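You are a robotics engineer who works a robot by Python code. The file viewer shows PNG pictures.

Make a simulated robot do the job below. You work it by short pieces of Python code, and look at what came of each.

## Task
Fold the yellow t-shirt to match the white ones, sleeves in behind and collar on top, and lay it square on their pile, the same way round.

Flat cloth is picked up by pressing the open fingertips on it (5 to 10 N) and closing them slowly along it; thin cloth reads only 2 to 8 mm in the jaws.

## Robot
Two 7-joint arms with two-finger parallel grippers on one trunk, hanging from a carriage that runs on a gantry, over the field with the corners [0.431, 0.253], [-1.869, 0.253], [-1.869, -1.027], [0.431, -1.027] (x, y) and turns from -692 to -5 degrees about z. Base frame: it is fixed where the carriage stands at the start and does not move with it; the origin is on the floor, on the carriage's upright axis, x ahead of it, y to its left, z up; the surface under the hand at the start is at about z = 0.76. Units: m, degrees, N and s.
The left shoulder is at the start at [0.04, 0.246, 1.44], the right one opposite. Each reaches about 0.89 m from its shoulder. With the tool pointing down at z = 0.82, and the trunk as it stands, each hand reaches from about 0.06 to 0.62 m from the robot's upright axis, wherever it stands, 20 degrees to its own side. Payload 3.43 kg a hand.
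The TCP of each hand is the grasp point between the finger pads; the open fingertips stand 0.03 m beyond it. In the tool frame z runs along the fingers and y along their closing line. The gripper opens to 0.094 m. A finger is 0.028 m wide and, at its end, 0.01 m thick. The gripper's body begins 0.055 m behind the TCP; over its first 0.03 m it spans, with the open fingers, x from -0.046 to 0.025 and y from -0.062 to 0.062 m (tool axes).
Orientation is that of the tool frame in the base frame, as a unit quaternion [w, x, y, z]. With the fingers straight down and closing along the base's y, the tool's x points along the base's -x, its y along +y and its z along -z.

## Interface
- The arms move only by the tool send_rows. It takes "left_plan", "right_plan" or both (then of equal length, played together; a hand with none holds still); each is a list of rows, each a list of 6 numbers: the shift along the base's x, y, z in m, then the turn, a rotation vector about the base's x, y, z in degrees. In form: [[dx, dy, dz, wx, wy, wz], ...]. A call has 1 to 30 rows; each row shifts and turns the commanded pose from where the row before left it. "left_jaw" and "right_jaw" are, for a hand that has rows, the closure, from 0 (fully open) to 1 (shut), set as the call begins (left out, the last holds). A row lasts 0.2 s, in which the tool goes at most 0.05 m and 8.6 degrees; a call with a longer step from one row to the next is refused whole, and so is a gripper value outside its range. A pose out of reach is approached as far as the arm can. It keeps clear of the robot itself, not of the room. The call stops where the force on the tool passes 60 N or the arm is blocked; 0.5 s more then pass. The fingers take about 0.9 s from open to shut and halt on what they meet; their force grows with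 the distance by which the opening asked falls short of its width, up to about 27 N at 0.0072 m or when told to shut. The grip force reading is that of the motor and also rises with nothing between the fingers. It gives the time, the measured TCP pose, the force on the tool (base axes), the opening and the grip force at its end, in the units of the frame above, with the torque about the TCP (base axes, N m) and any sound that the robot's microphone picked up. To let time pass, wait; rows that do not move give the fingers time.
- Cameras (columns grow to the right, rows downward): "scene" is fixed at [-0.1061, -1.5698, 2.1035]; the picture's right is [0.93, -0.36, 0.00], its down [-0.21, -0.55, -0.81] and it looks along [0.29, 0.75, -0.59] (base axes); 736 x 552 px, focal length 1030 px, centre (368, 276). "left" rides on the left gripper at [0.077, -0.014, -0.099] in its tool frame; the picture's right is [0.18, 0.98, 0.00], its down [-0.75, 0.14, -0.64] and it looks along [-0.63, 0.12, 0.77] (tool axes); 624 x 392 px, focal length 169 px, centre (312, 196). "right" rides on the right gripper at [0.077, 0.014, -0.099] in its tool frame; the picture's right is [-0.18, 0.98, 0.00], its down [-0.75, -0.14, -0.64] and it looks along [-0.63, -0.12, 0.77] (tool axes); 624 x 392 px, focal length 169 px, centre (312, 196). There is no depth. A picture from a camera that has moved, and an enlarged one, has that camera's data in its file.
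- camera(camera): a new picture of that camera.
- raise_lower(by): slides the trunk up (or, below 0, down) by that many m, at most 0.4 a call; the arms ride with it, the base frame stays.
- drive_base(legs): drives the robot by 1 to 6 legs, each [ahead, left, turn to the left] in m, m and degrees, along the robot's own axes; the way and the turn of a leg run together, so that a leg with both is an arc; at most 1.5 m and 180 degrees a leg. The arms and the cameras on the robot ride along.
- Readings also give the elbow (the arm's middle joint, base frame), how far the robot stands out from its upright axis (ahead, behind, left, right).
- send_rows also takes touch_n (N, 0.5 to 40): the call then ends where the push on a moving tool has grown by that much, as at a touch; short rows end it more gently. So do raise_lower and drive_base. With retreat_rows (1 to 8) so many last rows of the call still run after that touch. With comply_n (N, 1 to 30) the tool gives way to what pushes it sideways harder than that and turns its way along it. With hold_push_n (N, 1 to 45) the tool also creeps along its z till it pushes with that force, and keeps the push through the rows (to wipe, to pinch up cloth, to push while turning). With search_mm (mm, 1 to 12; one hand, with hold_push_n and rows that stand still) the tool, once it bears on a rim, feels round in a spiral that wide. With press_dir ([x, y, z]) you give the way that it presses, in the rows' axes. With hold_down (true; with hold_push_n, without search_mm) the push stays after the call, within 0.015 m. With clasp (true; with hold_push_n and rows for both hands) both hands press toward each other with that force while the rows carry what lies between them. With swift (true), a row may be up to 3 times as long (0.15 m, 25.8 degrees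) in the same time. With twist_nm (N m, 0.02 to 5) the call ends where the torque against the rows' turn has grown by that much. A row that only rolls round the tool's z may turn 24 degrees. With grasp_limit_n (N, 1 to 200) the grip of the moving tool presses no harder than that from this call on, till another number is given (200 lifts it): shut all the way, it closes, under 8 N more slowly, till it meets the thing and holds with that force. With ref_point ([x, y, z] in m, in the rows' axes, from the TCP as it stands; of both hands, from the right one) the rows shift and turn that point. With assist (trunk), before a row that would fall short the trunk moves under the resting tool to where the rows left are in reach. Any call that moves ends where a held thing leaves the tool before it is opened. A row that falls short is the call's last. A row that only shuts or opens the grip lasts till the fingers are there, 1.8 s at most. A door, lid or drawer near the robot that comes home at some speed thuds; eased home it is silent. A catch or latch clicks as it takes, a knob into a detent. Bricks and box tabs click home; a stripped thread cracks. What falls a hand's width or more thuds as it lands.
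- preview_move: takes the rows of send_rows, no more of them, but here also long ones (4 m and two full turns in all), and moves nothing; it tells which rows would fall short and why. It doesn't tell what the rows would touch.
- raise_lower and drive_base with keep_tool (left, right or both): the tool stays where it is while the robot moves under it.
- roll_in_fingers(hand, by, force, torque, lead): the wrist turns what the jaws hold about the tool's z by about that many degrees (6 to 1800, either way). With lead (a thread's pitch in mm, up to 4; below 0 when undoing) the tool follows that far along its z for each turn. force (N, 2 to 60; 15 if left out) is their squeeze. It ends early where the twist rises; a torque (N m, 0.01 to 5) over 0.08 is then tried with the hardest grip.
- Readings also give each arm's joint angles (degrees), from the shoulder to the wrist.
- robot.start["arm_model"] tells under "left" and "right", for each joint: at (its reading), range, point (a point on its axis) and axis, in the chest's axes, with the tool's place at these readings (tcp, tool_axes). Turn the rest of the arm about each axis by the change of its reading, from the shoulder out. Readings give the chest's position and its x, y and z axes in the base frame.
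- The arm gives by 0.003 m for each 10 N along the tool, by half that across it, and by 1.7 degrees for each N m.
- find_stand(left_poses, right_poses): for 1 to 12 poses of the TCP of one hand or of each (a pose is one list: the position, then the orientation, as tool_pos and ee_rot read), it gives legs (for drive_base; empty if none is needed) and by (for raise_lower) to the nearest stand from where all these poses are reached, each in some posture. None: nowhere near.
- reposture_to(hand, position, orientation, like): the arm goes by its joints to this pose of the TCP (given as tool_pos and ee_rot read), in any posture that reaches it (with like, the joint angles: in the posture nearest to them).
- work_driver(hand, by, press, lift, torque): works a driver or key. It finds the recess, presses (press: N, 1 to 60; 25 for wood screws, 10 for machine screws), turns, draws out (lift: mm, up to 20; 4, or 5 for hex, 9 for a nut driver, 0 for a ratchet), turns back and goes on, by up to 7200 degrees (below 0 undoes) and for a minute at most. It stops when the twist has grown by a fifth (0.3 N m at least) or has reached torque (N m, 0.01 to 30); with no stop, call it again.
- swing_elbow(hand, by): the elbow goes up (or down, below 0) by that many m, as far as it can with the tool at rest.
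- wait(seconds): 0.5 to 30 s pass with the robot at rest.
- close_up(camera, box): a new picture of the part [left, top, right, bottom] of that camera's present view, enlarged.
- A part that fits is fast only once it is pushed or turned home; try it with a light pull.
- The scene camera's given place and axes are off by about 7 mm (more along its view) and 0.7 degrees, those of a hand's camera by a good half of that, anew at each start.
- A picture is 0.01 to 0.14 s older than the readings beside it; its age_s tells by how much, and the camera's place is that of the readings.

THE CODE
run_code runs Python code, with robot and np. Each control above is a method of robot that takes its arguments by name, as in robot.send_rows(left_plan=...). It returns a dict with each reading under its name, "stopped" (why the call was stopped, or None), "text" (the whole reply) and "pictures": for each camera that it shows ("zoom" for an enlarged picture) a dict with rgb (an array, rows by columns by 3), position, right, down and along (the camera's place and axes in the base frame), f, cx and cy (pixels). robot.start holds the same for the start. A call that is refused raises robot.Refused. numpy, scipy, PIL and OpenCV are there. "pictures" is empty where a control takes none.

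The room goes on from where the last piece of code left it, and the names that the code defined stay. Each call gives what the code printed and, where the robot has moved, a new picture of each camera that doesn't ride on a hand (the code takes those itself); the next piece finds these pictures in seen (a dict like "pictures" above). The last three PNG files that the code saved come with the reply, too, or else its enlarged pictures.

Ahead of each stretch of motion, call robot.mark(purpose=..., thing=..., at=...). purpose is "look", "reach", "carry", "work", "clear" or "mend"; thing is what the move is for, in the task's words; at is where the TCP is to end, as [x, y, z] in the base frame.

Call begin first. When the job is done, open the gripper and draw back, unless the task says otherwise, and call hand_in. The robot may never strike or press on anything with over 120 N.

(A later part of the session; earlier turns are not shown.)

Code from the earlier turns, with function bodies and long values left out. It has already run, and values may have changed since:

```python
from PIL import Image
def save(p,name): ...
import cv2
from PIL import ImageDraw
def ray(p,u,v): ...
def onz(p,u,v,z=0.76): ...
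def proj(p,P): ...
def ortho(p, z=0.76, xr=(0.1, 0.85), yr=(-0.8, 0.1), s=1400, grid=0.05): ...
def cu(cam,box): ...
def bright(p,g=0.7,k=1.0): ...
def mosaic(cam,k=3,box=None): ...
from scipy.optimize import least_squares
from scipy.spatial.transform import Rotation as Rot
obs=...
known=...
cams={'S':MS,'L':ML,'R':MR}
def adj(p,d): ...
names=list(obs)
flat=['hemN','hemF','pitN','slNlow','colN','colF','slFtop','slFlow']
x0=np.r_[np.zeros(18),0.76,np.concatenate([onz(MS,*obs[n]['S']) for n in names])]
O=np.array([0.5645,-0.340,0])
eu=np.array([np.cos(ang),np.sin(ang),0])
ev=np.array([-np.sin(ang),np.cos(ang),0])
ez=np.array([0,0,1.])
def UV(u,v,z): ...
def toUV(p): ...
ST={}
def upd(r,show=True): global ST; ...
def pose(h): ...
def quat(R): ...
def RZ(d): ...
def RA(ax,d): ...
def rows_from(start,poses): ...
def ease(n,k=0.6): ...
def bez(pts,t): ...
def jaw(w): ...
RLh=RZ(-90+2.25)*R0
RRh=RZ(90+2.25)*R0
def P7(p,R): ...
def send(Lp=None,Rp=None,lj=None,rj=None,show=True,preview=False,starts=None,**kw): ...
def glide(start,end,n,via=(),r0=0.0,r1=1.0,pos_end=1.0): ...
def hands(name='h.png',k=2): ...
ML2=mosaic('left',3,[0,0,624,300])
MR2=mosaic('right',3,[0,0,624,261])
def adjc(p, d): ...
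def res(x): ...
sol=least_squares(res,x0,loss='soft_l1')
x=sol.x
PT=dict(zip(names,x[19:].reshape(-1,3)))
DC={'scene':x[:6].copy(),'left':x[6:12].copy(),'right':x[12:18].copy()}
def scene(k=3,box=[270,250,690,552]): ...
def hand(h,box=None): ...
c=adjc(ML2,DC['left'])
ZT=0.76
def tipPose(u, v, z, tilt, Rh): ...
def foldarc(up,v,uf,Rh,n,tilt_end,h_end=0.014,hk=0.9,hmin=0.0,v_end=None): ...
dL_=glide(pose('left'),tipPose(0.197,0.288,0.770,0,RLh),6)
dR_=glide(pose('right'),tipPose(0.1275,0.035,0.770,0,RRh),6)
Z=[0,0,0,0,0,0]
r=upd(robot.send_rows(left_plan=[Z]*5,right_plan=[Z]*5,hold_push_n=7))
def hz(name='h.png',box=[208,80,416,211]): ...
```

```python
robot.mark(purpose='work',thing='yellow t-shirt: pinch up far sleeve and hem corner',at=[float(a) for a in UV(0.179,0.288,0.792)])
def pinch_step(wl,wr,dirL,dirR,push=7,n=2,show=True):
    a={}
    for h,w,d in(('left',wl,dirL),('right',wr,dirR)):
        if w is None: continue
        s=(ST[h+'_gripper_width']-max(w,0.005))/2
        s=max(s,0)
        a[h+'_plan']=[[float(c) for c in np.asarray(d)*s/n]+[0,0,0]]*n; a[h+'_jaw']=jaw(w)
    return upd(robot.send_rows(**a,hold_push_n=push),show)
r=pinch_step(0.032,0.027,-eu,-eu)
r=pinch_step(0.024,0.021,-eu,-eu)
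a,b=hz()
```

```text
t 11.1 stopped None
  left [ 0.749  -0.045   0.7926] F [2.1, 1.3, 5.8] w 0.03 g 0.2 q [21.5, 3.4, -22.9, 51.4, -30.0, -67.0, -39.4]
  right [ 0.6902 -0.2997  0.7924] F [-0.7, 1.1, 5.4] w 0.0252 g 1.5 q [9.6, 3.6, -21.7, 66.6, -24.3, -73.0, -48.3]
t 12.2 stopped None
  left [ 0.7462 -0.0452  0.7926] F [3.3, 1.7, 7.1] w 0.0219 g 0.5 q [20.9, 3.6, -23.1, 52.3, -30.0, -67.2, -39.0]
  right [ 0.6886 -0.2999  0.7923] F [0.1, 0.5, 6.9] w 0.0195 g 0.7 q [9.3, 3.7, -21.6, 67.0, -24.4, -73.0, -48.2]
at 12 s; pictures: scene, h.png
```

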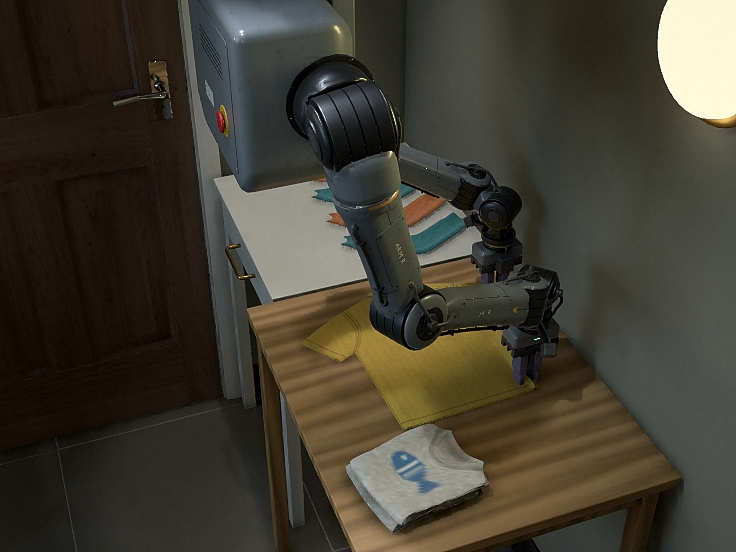

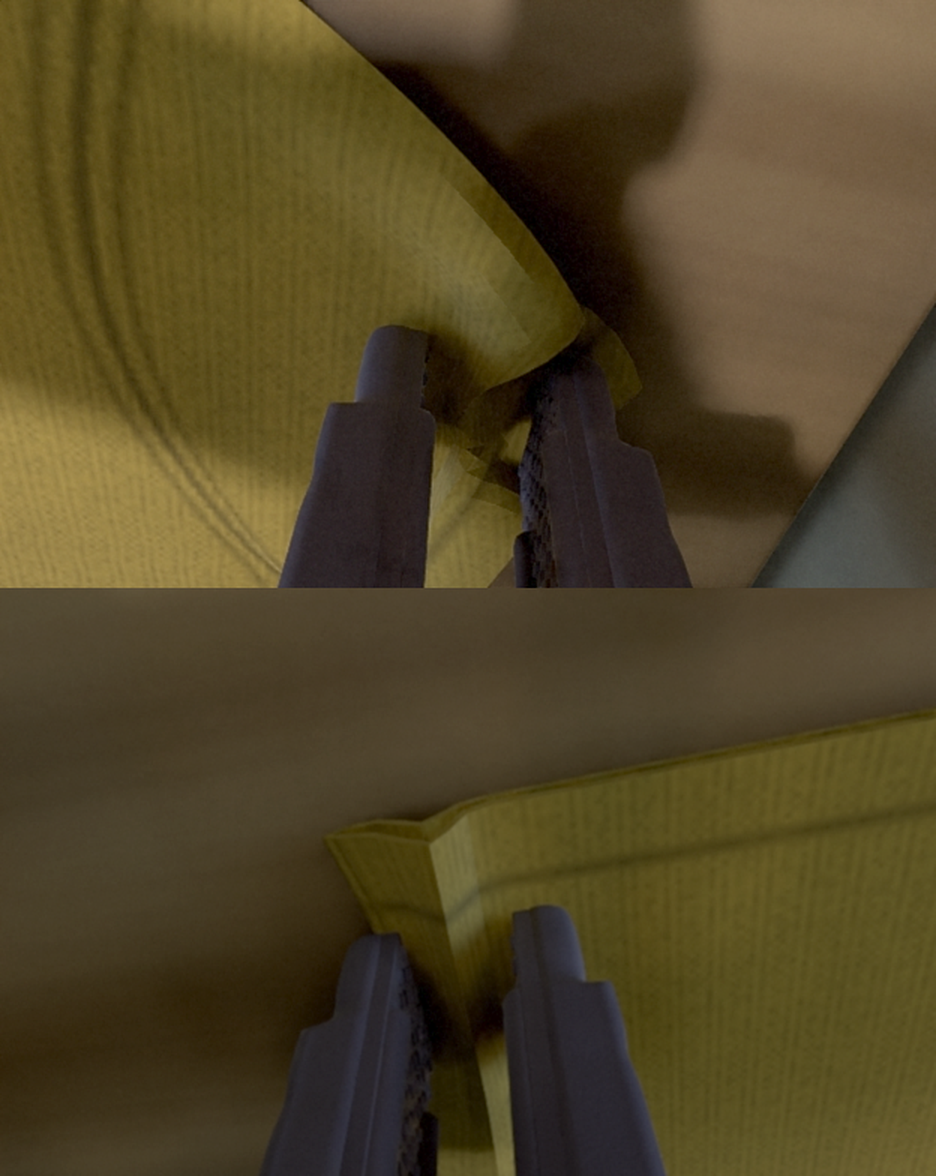

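```python
r=pinch_step(0.014,0.013,-eu*1.3,-eu*1.3)
r=pinch_step(0.0,0.0,-eu*1.3,-eu*1.3,n=3)
a,b=hz()
```

```text
t 13.2 stopped None
  left [ 0.7412 -0.0456  0.7926] F [2.9, 0.5, 6.4] w 0.0135 g 1.5 q [20.0, 3.7, -23.0, 53.5, -30.3, -67.9, -38.6]
  right [ 0.6847 -0.2998  0.7924] F [3.4, -0.8, 5.1] w 0.0132 g 0.0 q [8.5, 4.0, -21.8, 68.1, -24.3, -72.9, -48.0]
t 14.5 stopped None
  left [ 0.7363 -0.0458  0.7926] F [3.9, 1.4, 7.1] w 0.0051 g 5.8 q [18.8, 4.2, -23.2, 55.5, -30.4, -68.0, -38.1]
  right [ 0.6803 -0.2999  0.7924] F [3.2, -0.3, 6.3] w 0.0051 g 6.3 q [7.6, 4.3, -22.1, 69.2, -24.2, -73.0, -47.7]
at 15 s; pictures: scene, h.png
```

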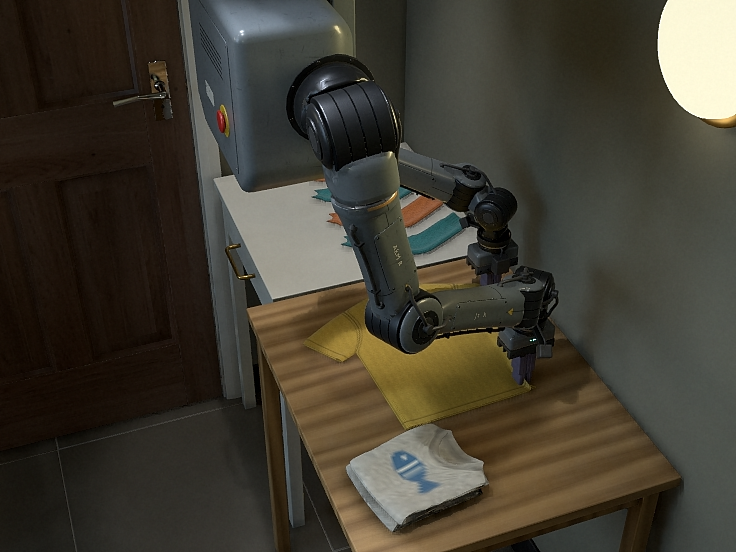

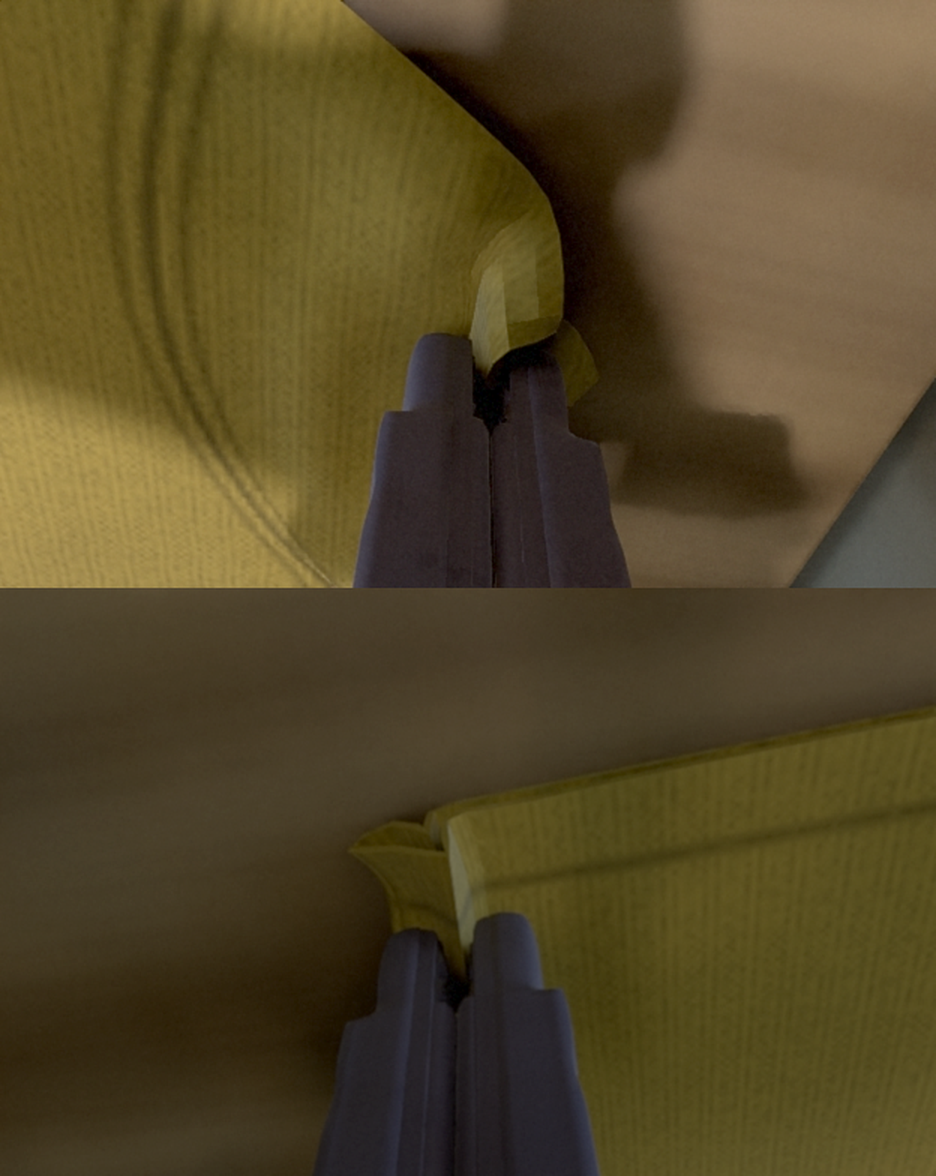

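```python
def orthoUV(p,z=0.763,ur=(-0.28,0.28),vr=(-0.06,0.44),s=2000,g=0.7,marks=(-0.08,0,0.08)):
    us=np.arange(ur[0],ur[1],1/s); vs=np.arange(vr[1],vr[0],-1/s)
    U,V=np.meshgrid(us,vs)
    P=O+U[...,None]*eu+V[...,None]*ev+z*ez
    uv,a=proj(p,P); uv[a<=0]=-10
    im=cv2.remap(np.asarray(bright(p,g)),uv[...,0].astype(np.float32),uv[...,1].astype(np.float32),cv2.INTER_CUBIC)
    I=Image.fromarray(im); D=ImageDraw.Draw(I,'RGBA')
    for x in np.arange(np.ceil(ur[0]/0.05-1e-6)*0.05,ur[1],0.05):
        D.line([((x-ur[0])*s,0),((x-ur[0])*s,I.size[1])],fill=(0,255,255,60)); D.text(((x-ur[0])*s+2,2),'%.2f'%x,fill=(255,255,255,255))
    for y in np.arange(np.ceil(vr[0]/0.05-1e-6)*0.05,vr[1],0.05):
        D.line([(0,(vr[1]-y)*s),(I.size[0],(vr[1]-y)*s)],fill=(0,255,255,60)); D.text((2,(vr[1]-y)*s+2),'%.2f'%y,fill=(255,255,255,255))
    for x in marks: D.line([((x-ur[0])*s,0),((x-ur[0])*s,I.size[1])],fill=(255,0,0,110))
    return I
S=scene(); orthoUV(S).save('a.png')
for h in('left','right'): print(toUV(pose(h)[0]))
```

```text
[0.1832 0.2872 0.7926]
[0.1173 0.0355 0.7924]
at 15 s; pictures: a.png
```

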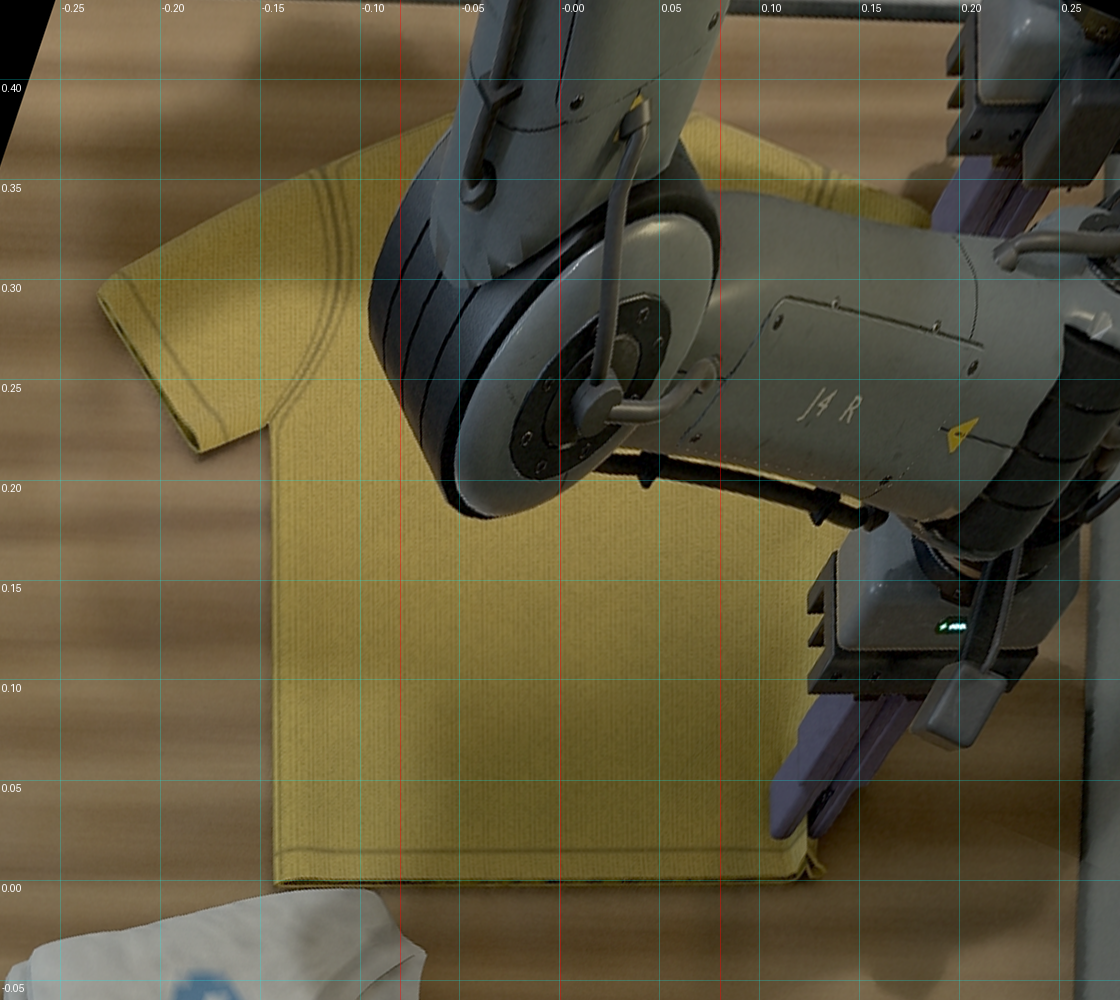

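```python
O=O+0.006*eu
aL=foldarc(0.177,0.287,0.082,RLh,20,45,h_end=0.017); aR=foldarc(0.111,0.0355,0.082,RRh,20,45,h_end=0.017,hmin=0.028)
robot.mark(purpose='work',thing='yellow t-shirt: fold far side and sleeve in',at=[float(a) for a in aL[-1][0]])
r=send(aL[:12],aR[:12])
a,b=hands()
S=scene(); bright(S).save('a.png')
```

```text
t 17.4 stopped None
  left [ 0.5913 -0.0505  0.8701] F [1.2, 1.7, 0.3] w 0.0048 g 4.9 q [11.5, 38.3, -73.7, 106.9, 11.5, -67.0, -20.9]
  right [ 0.6235 -0.3032  0.8171] F [2.1, 1.2, -1.9] w 0.0048 g 6.0 q [0.1, 27.2, -54.9, 93.2, 11.9, -55.2, -42.9]
at 18 s; pictures: scene, h.png, a.png
```

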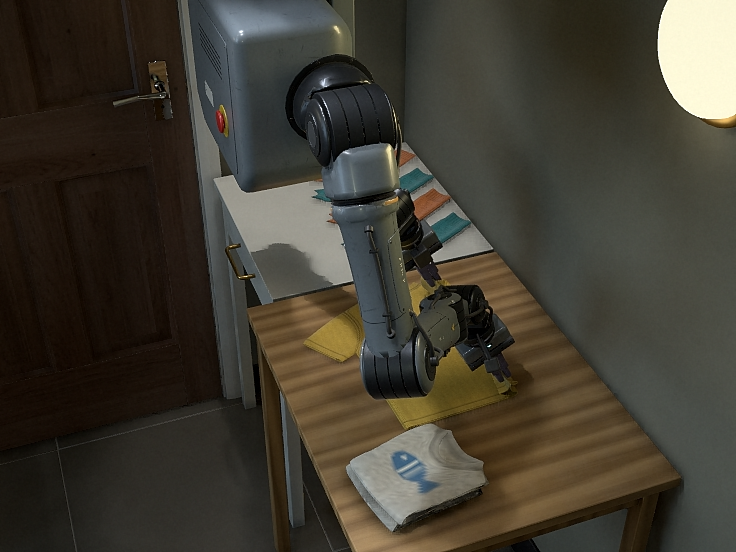

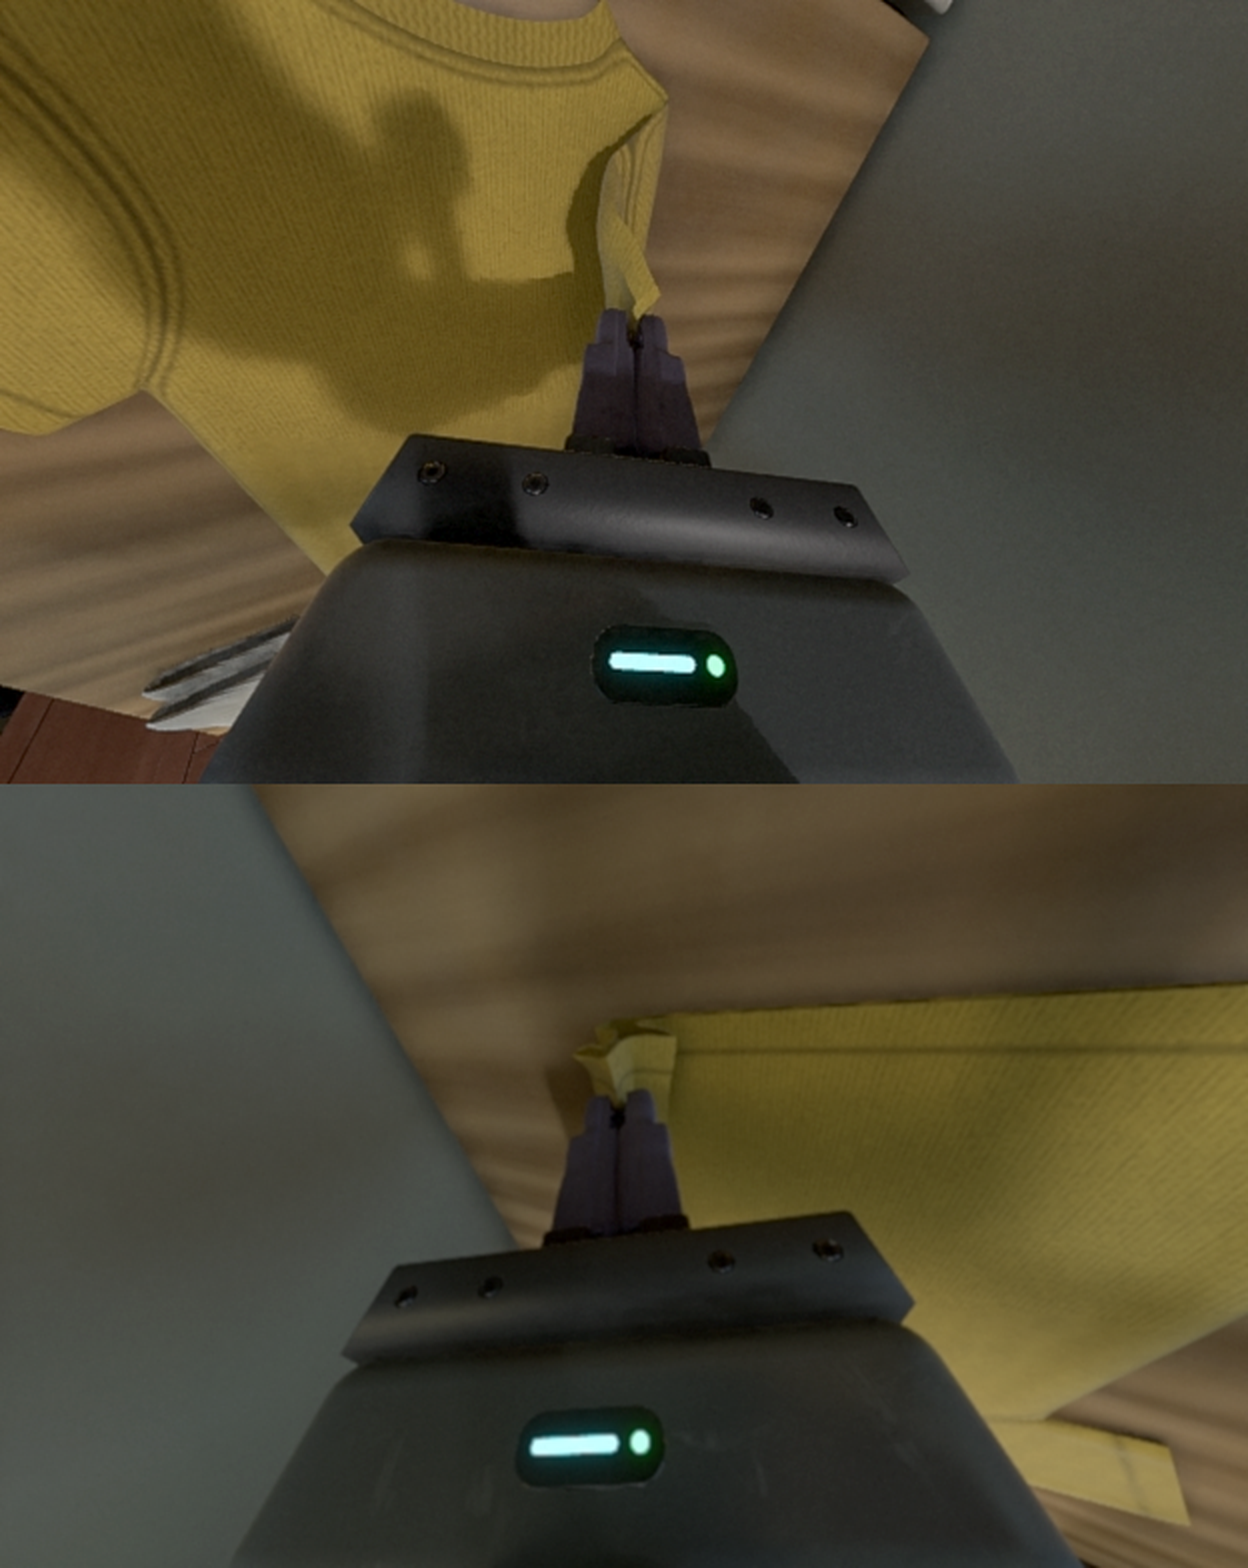

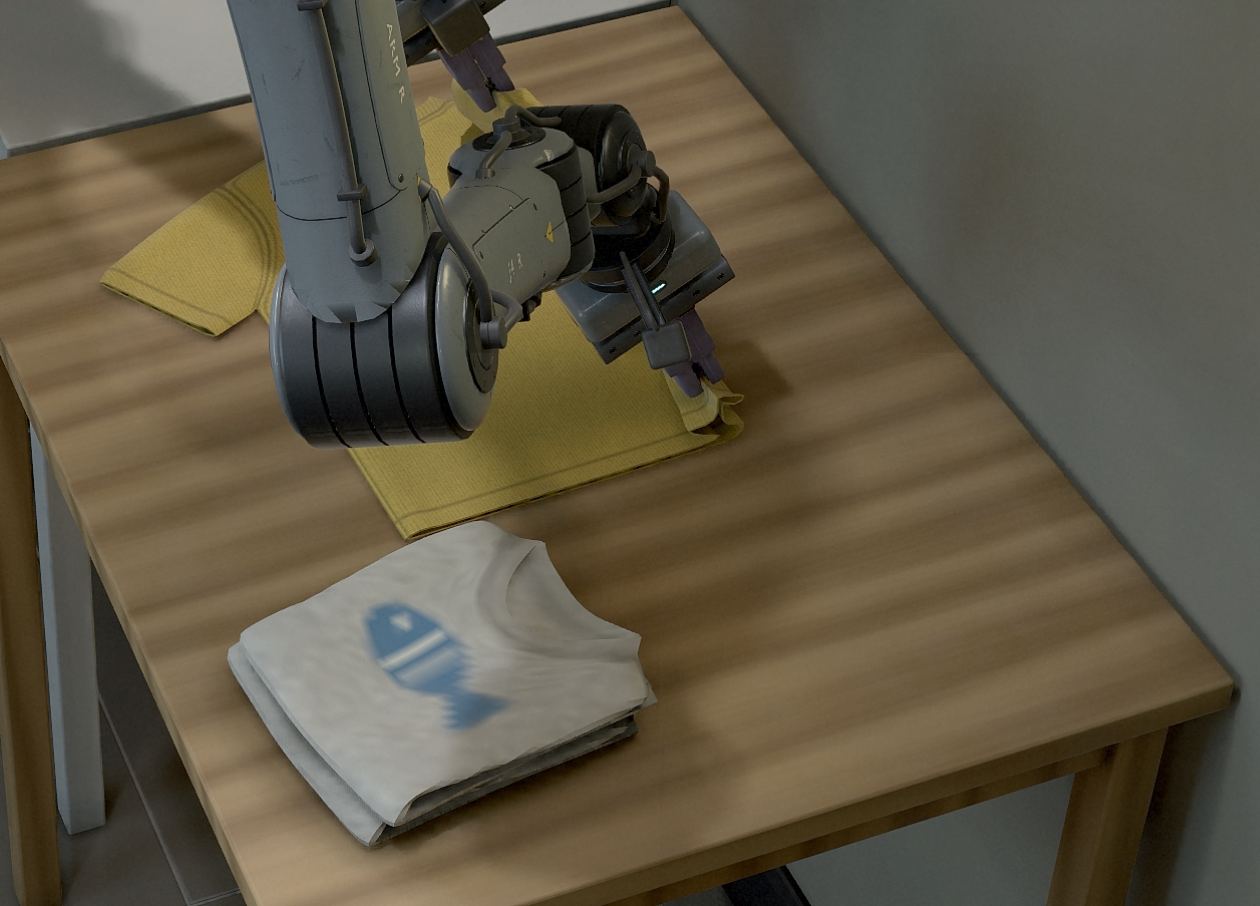

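```python
z=cu('scene',[460,355,552,424]); I=bright(z,0.6); I.resize((1104,828),Image.LANCZOS).save('a.png')
a,b=hz(box=[240,70,380,170])
```

```text
at 18 s; pictures: a.png, h.png
```

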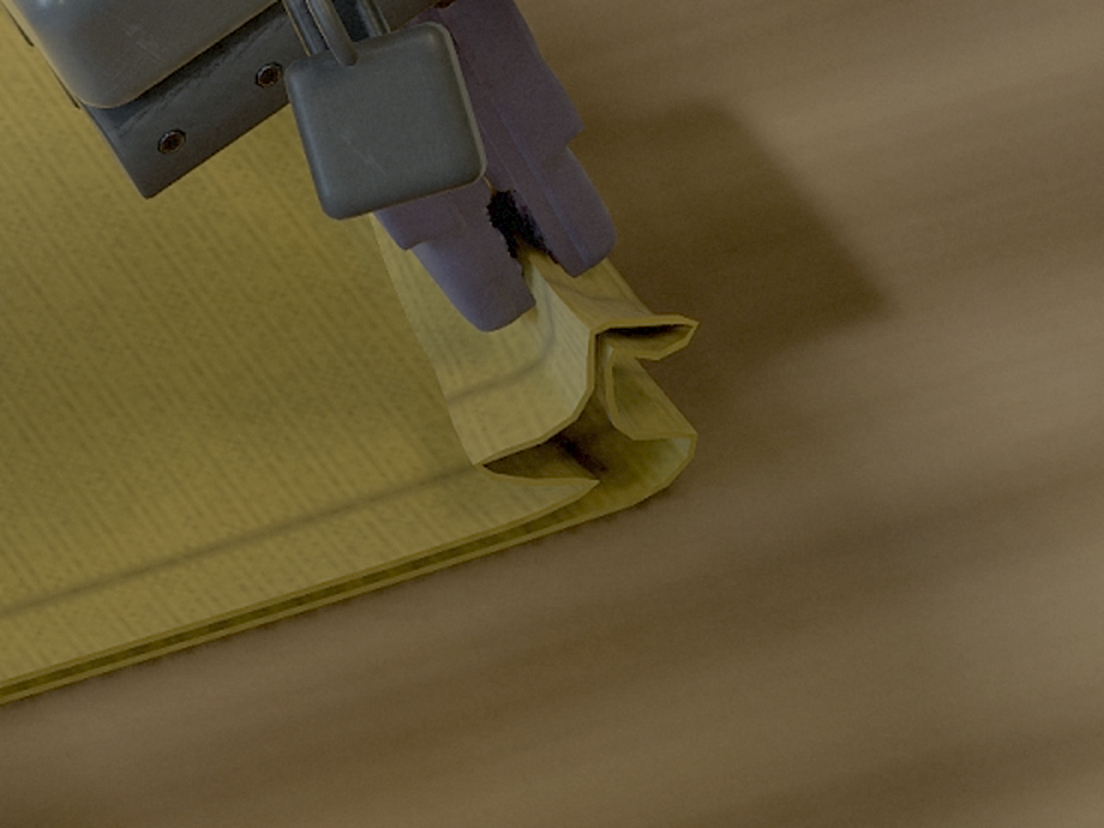

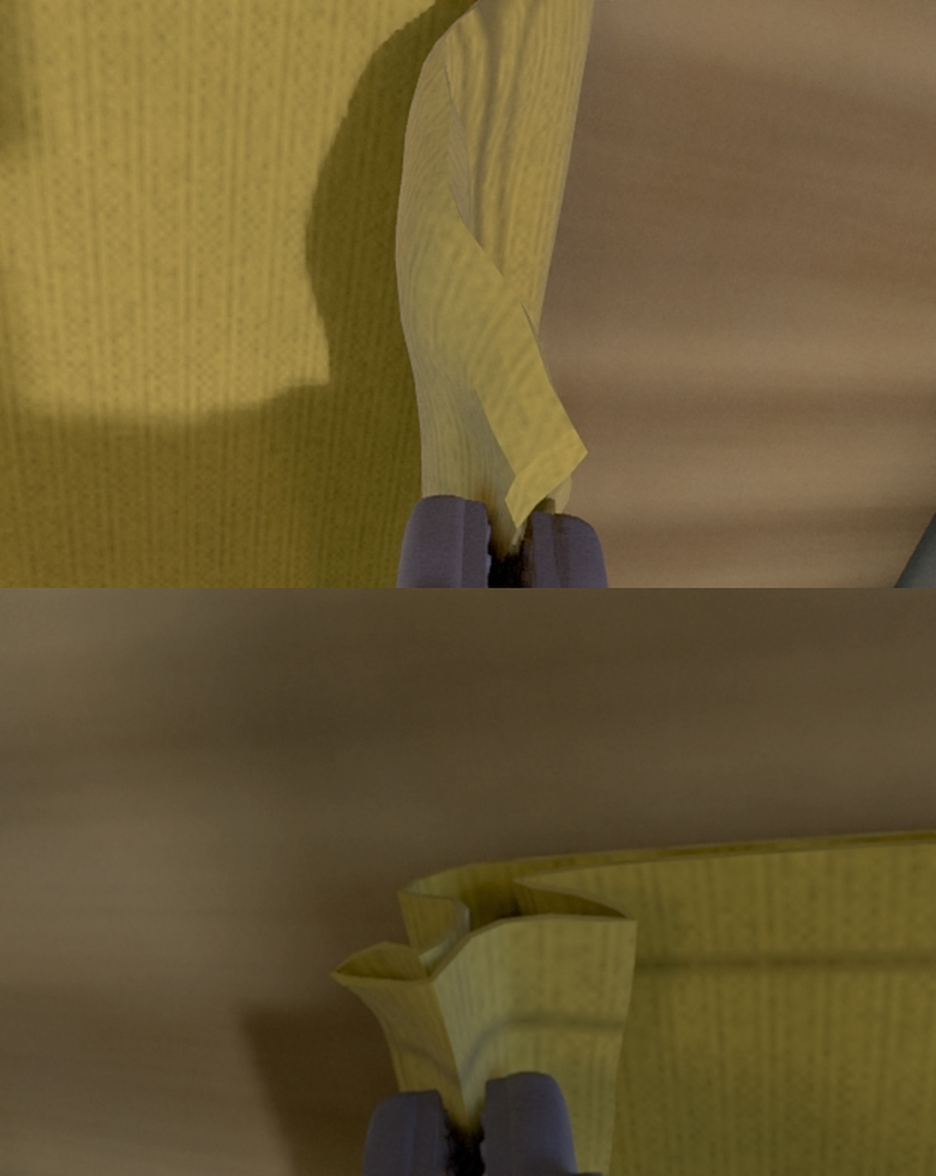

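```python
def onv(p,u,v,v0=0.0):
    o,d=ray(p,u,v); t=(v0-(o-O)@ev)/(d@ev); return toUV(o+t*d)
def tri(p1,uv1,p2,uv2):
    o1,d1=ray(p1,*uv1); o2,d2=ray(p2,*uv2)
    t=np.linalg.lstsq(np.stack([d1,-d2],1),o2-o1,rcond=None)[0]; A=o1+t[0]*d1;B=o2+t[1]*d2
    return toUV((A+B)/2),np.linalg.norm(A-B)
zc=adjc(z,DC['scene'])
for n,s,h in[('corner',(698,322),(333,975)),('ridge',(594,332),(432,982)),('zin',(477,465),(636,920)),('zout',(598,481),(516,880)),('botout',(696,435),(399,892))]:
    print(n,tri(zc,(s[0]/1.5,s[1]/1.5),b,(h[0]/1.5,(h[1]-588)/1.5)),onv(zc,s[0]/1.5,s[1]/1.5))
p,Q=pose('right'); print(toUV(p+Q.apply([0,0,0.03])))
orthoUV(S).save('a.png')
```

```text
corner (array([0.0846, 0.0038, 0.791 ]), np.float64(0.0007821030675525207)) [ 0.0822 -0.      0.7955]
ridge (array([0.0642, 0.0015, 0.7982]), np.float64(0.000709821553938094)) [ 0.0634 -0.      0.8001]
zin (array([0.046 , 0.0027, 0.7761]), np.float64(0.0009004581652283114)) [0.0448 0.     0.7789]
zout (array([ 0.0668, -0.0001,  0.7673]), np.float64(0.0007979016296282589)) [ 0.0672 -0.      0.7673]
botout (array([ 0.0839, -0.0004,  0.7712]), np.float64(0.00038784946382736736)) [ 0.0843 -0.      0.7709]
[0.0677 0.0345 0.7902]
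at 18 s; pictures: a.png
```

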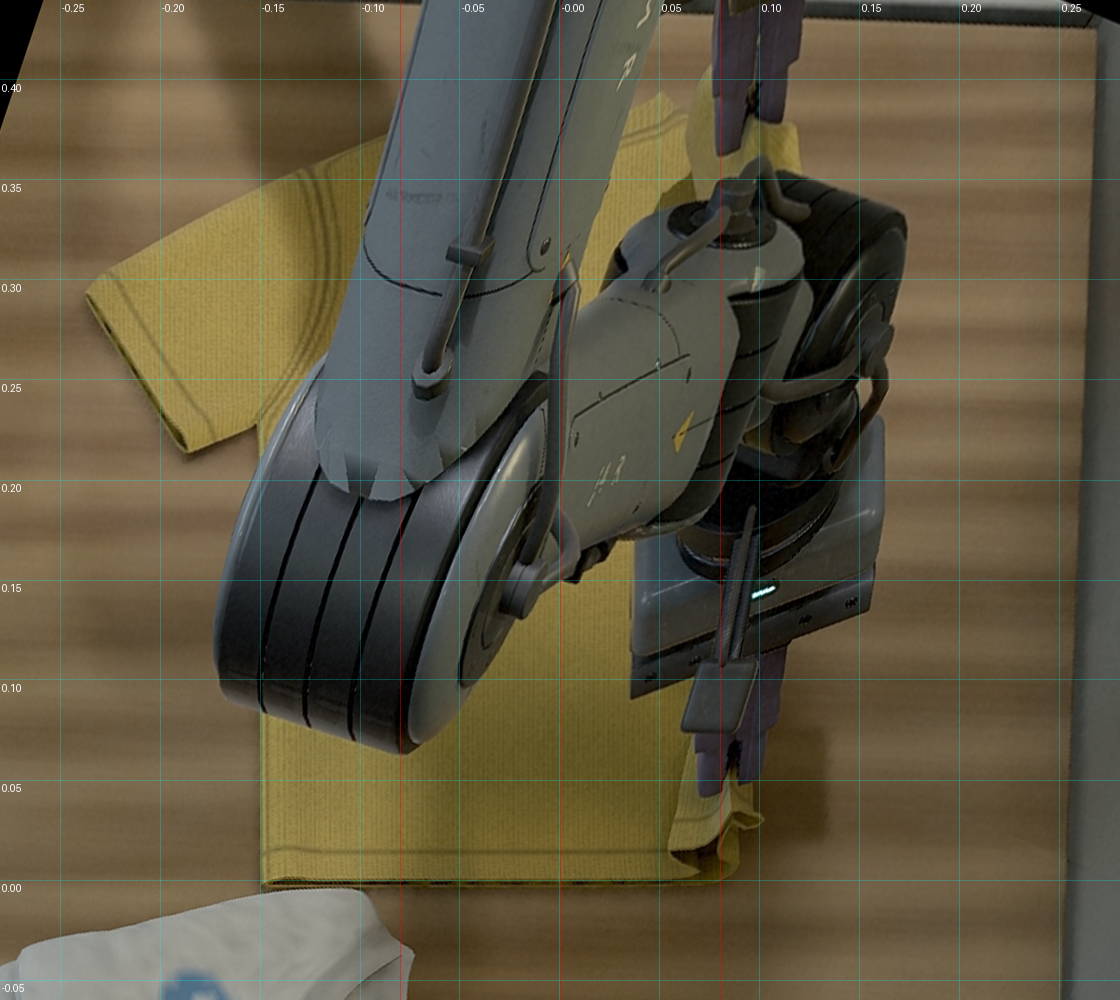

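```python
aR2=[(p-eu*0.002*(i+1)/8,Q) for i,(p,Q) in enumerate(aR[12:])]
r=send(aL[12:],aR2)
a,b=hands()
z=cu('scene',[440,355,532,424]); I=bright(z,0.6); I.resize((1104,828),Image.LANCZOS).save('a.png')
```

```text
t 19.8 stopped None
  left [ 0.5247 -0.0549  0.7983] F [1.9, 1.2, 0.8] w 0.0045 g 4.3 q [18.1, 25.9, -114.0, 83.9, 67.4, -52.5, -33.3]
  right [ 0.599  -0.303   0.7976] F [0.4, 0.5, -0.8] w 0.0048 g 6.0 q [-0.3, 26.7, -71.5, 84.5, 43.1, -33.8, -50.8]
at 20 s; pictures: scene, h.png, a.png
```

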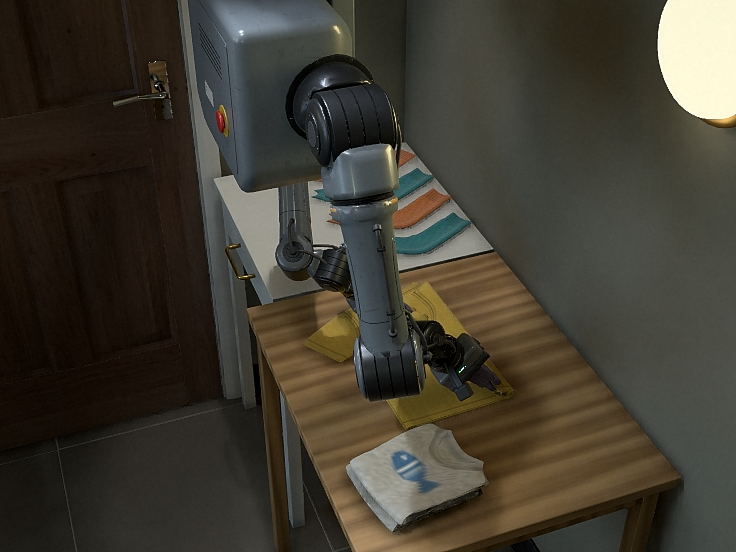

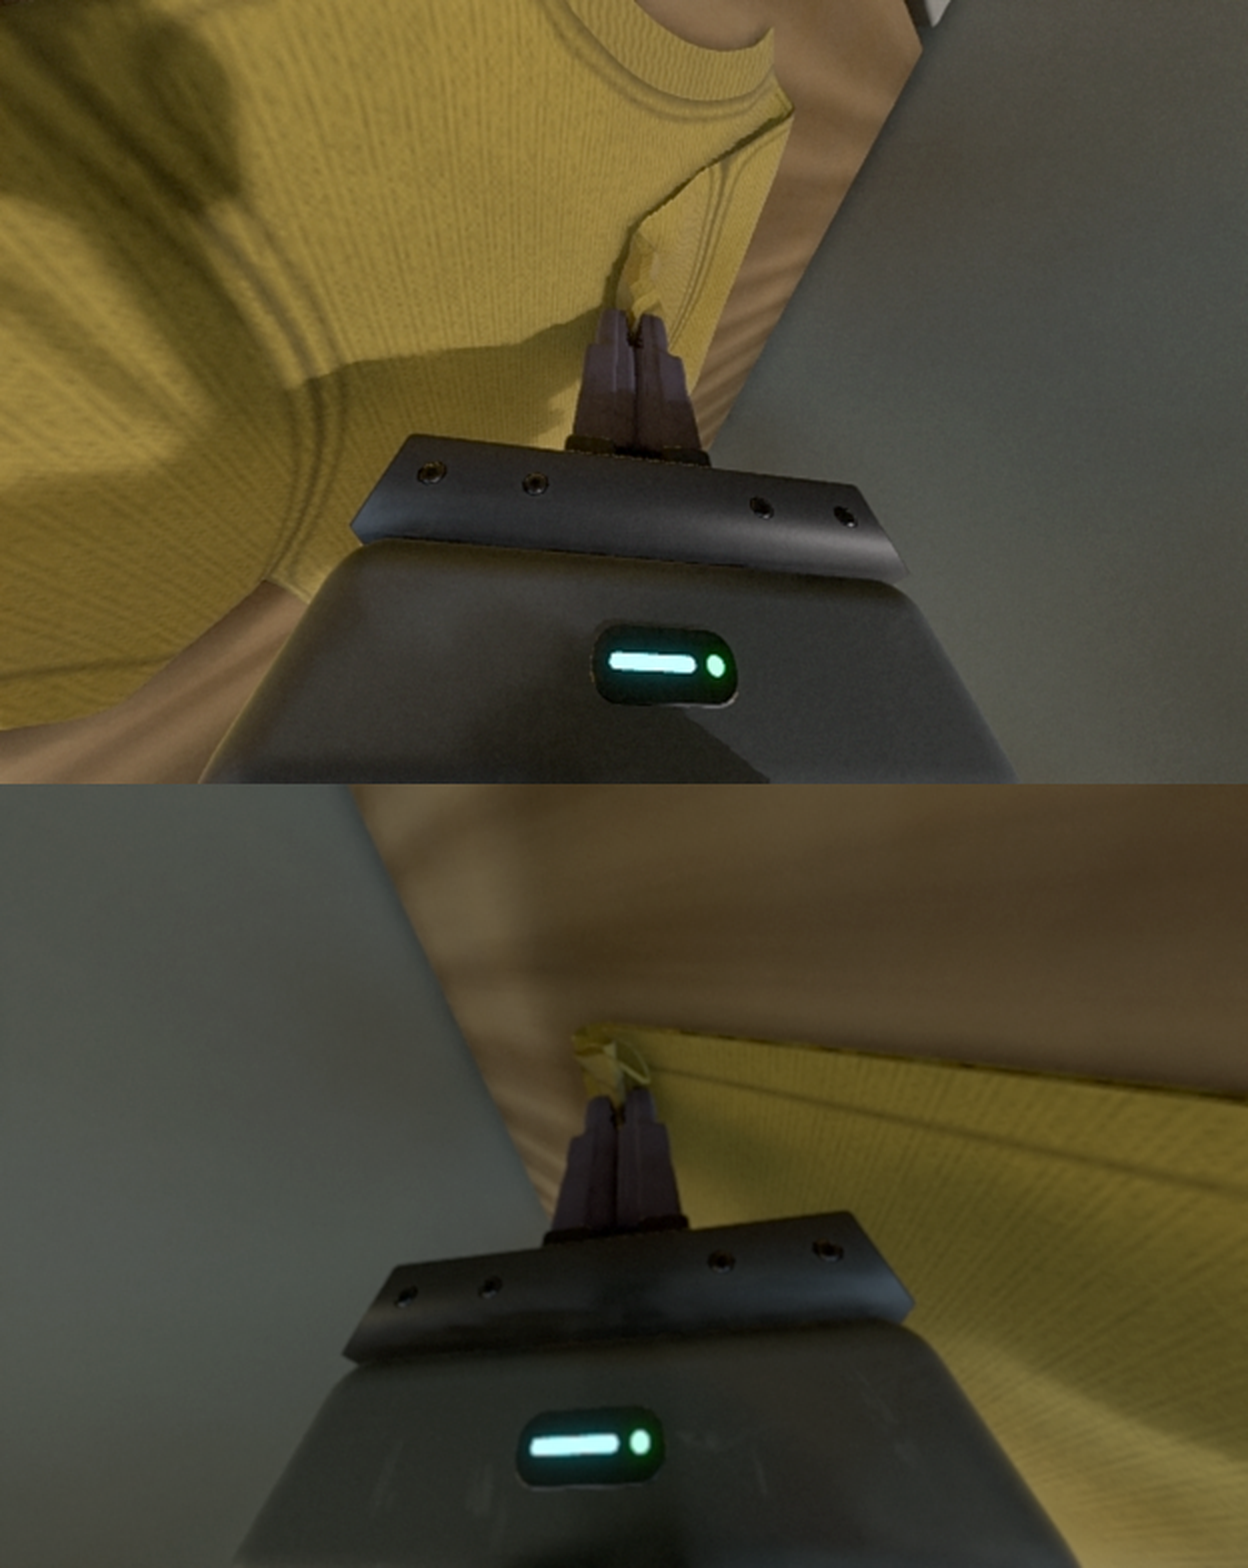

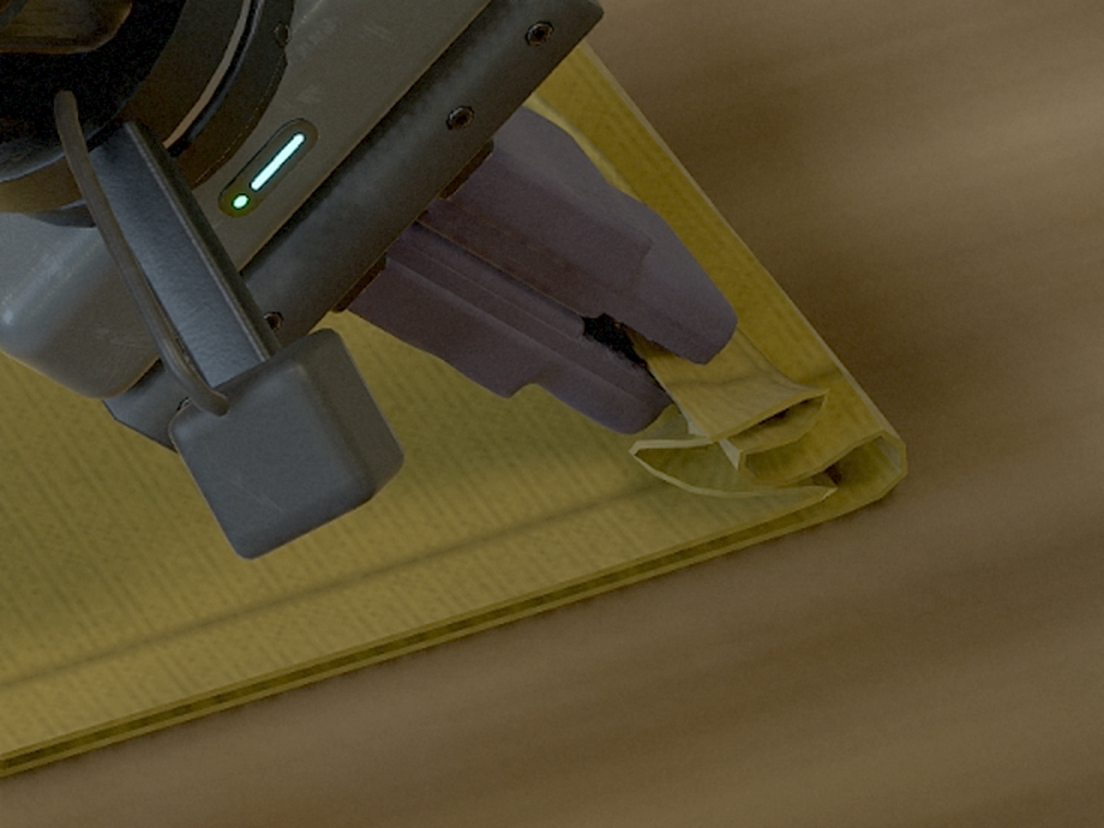

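```python
zc=adjc(z,DC['scene'])
print('hem fold',onv(zc,906/1.5,455/1.5))
S=scene(); orthoUV(S,0.767).save('a.png')
ML3=adjc(mosaic('left',3,[208,0,416,261]),DC['left']); orthoUV(ML3,0.765,ur=(-0.1,0.15),vr=(0.1,0.44),s=2500).save('b.png')
```

```text
hem fold [ 0.0791 -0.      0.7685]
at 20 s; pictures: a.png, b.png
```

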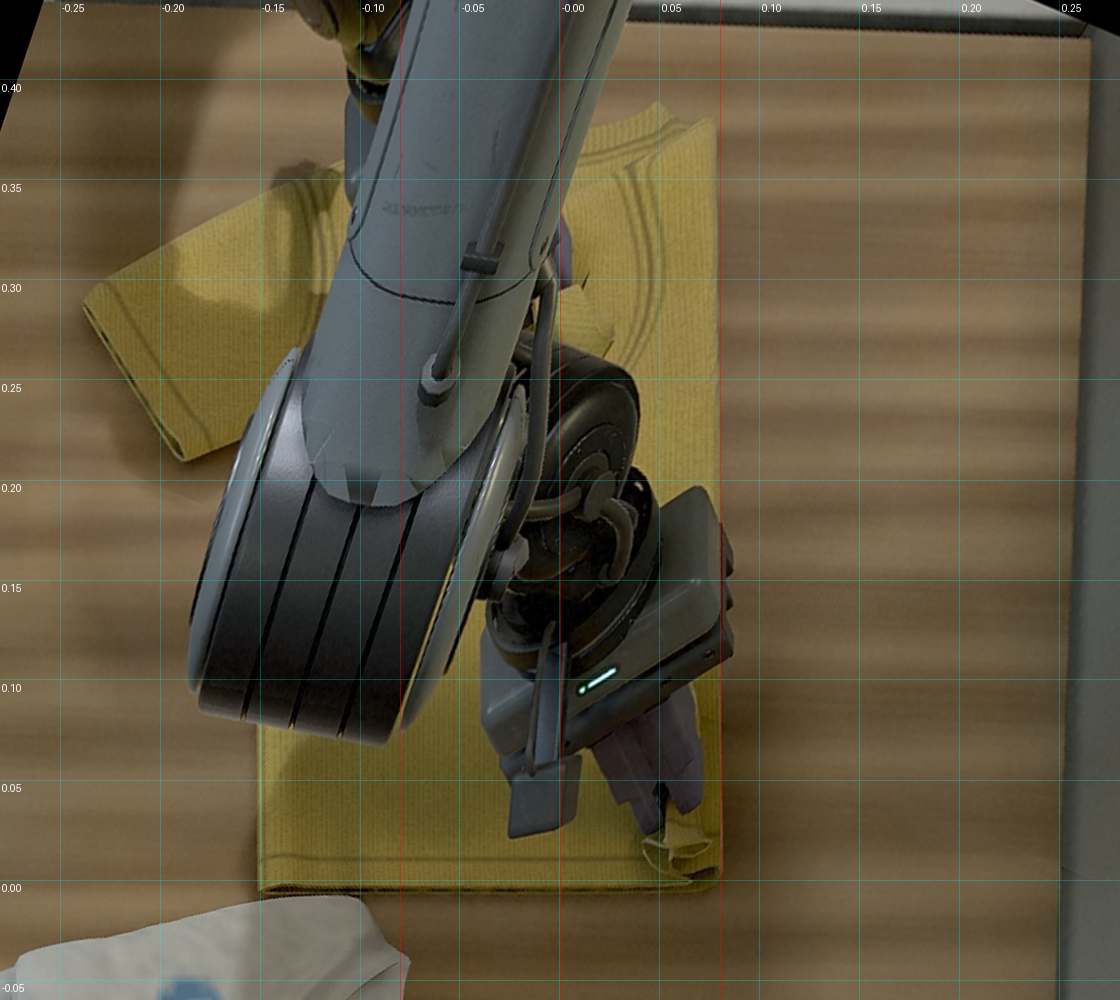

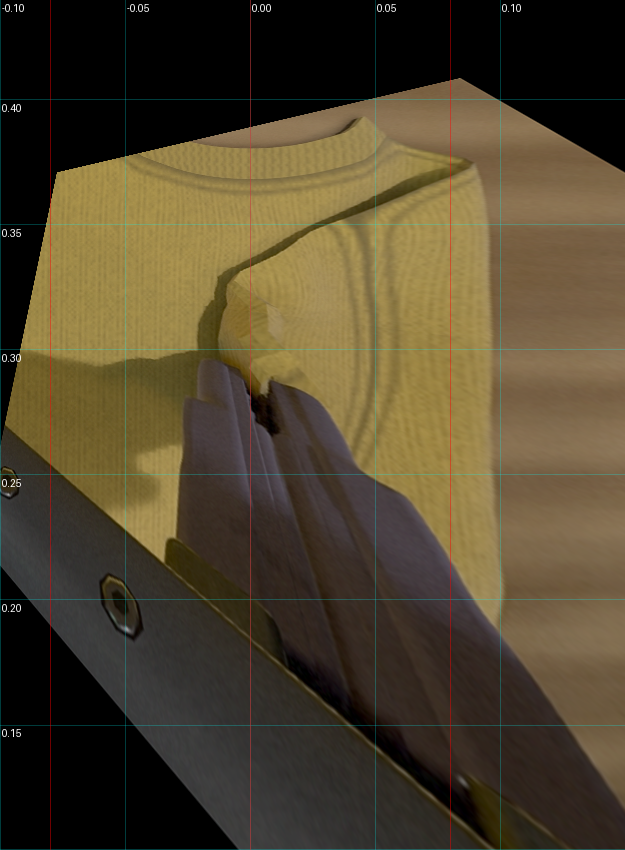

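```python
def tipof(h):
    p,Q=pose(h); return toUV(p+Q.apply([0,0,0.03]))
print(tipof('left'),tipof('right'))
def release_rows(h,n=3,up=0.003):
    p,Q=pose(h); return [(p+ez*up*(i+1)/n,Q) for i in range(n)]
relL=release_rows('left'); relR=release_rows('right')
hovL=tipPose(-0.197,0.288,0.80,0,RLh); hovR=tipPose(-0.1275,0.035,0.80,0,RRh)
mL=glide(relL[-1],hovL,12,via=[relL[-1][0]-eu*0.05+ez*0.06,hovL[0]+ez*0.04],r0=0.1); mR=glide(relR[-1],hovR,12,via=[relR[-1][0]-eu*0.05+ez*0.06,hovR[0]+ez*0.04],r0=0.1)
fL=foldarc(-0.177,0.288,-0.082,RLh,12,40); fR=foldarc(-0.111,0.035,-0.082,RRh,12,40)
r=send(relL+mL+[tipPose(-0.197,0.288,0.762,0,RLh)]+fL,relR+mR+[tipPose(-0.1275,0.035,0.762,0,RRh)]+fR,preview=True)
```

```text
[-0.0133  0.2864  0.7771] [0.0512 0.0357 0.7765]
every row is in reach
at 20 s; pictures: scene
```

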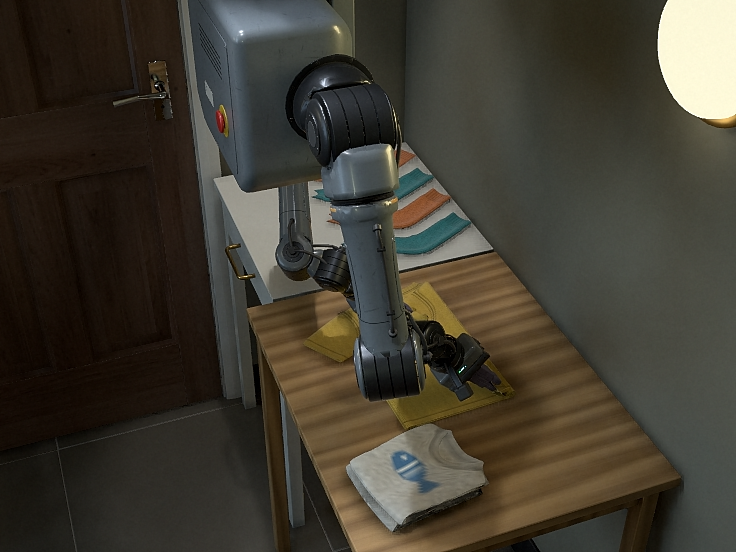

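```python
robot.mark(purpose='clear',thing='yellow t-shirt, far flap',at=[float(a) for a in relL[-1][0]])
r=send(relL,relR,lj=jaw(0.022),rj=jaw(0.022))
a,b=hz()
robot.mark(purpose='reach',thing='yellow t-shirt, near sleeve and hem corner',at=[float(a) for a in hovL[0]])
mL=glide(pose('left'),hovL,13,via=[relL[-1][0]-eu*0.05+ez*0.06,hovL[0]+ez*0.04],r0=0.1); mR=glide(pose('right'),hovR,13,via=[relR[-1][0]-eu*0.05+ez*0.06,hovR[0]+ez*0.04],r0=0.1)
r=send(mL,mR,lj=jaw(0.04),rj=jaw(0.033))
S=scene(); bright(S).save('a.png'); a,b=hands('b.png')
```

```text
t 20.7 stopped None
  left [ 0.525  -0.055   0.8007] F [0.6, 1.0, -1.0] w 0.0216 g 0.2 q [18.2, 26.1, -114.0, 84.5, 67.9, -52.7, -33.9]
  right [ 0.5991 -0.3032  0.8004] F [0.4, 1.3, -2.0] w 0.0216 g 0.0 q [-0.4, 27.0, -71.5, 85.2, 43.3, -34.2, -51.1]
t 24.0 stopped None
  left [ 0.3614 -0.0588  0.8299] F [1.1, 1.3, 1.0] w 0.0396 g 0.1 q [-20.7, 34.7, -57.2, 112.0, 1.4, -72.4, -25.5]
  right [ 0.4418 -0.3093  0.8308] F [0.2, -0.4, -0.6] w 0.0327 g 0.0 q [-26.2, 21.4, -34.7, 109.1, -3.1, -75.8, -49.3]
at 24 s; pictures: scene, h.png, a.png, b.png
```

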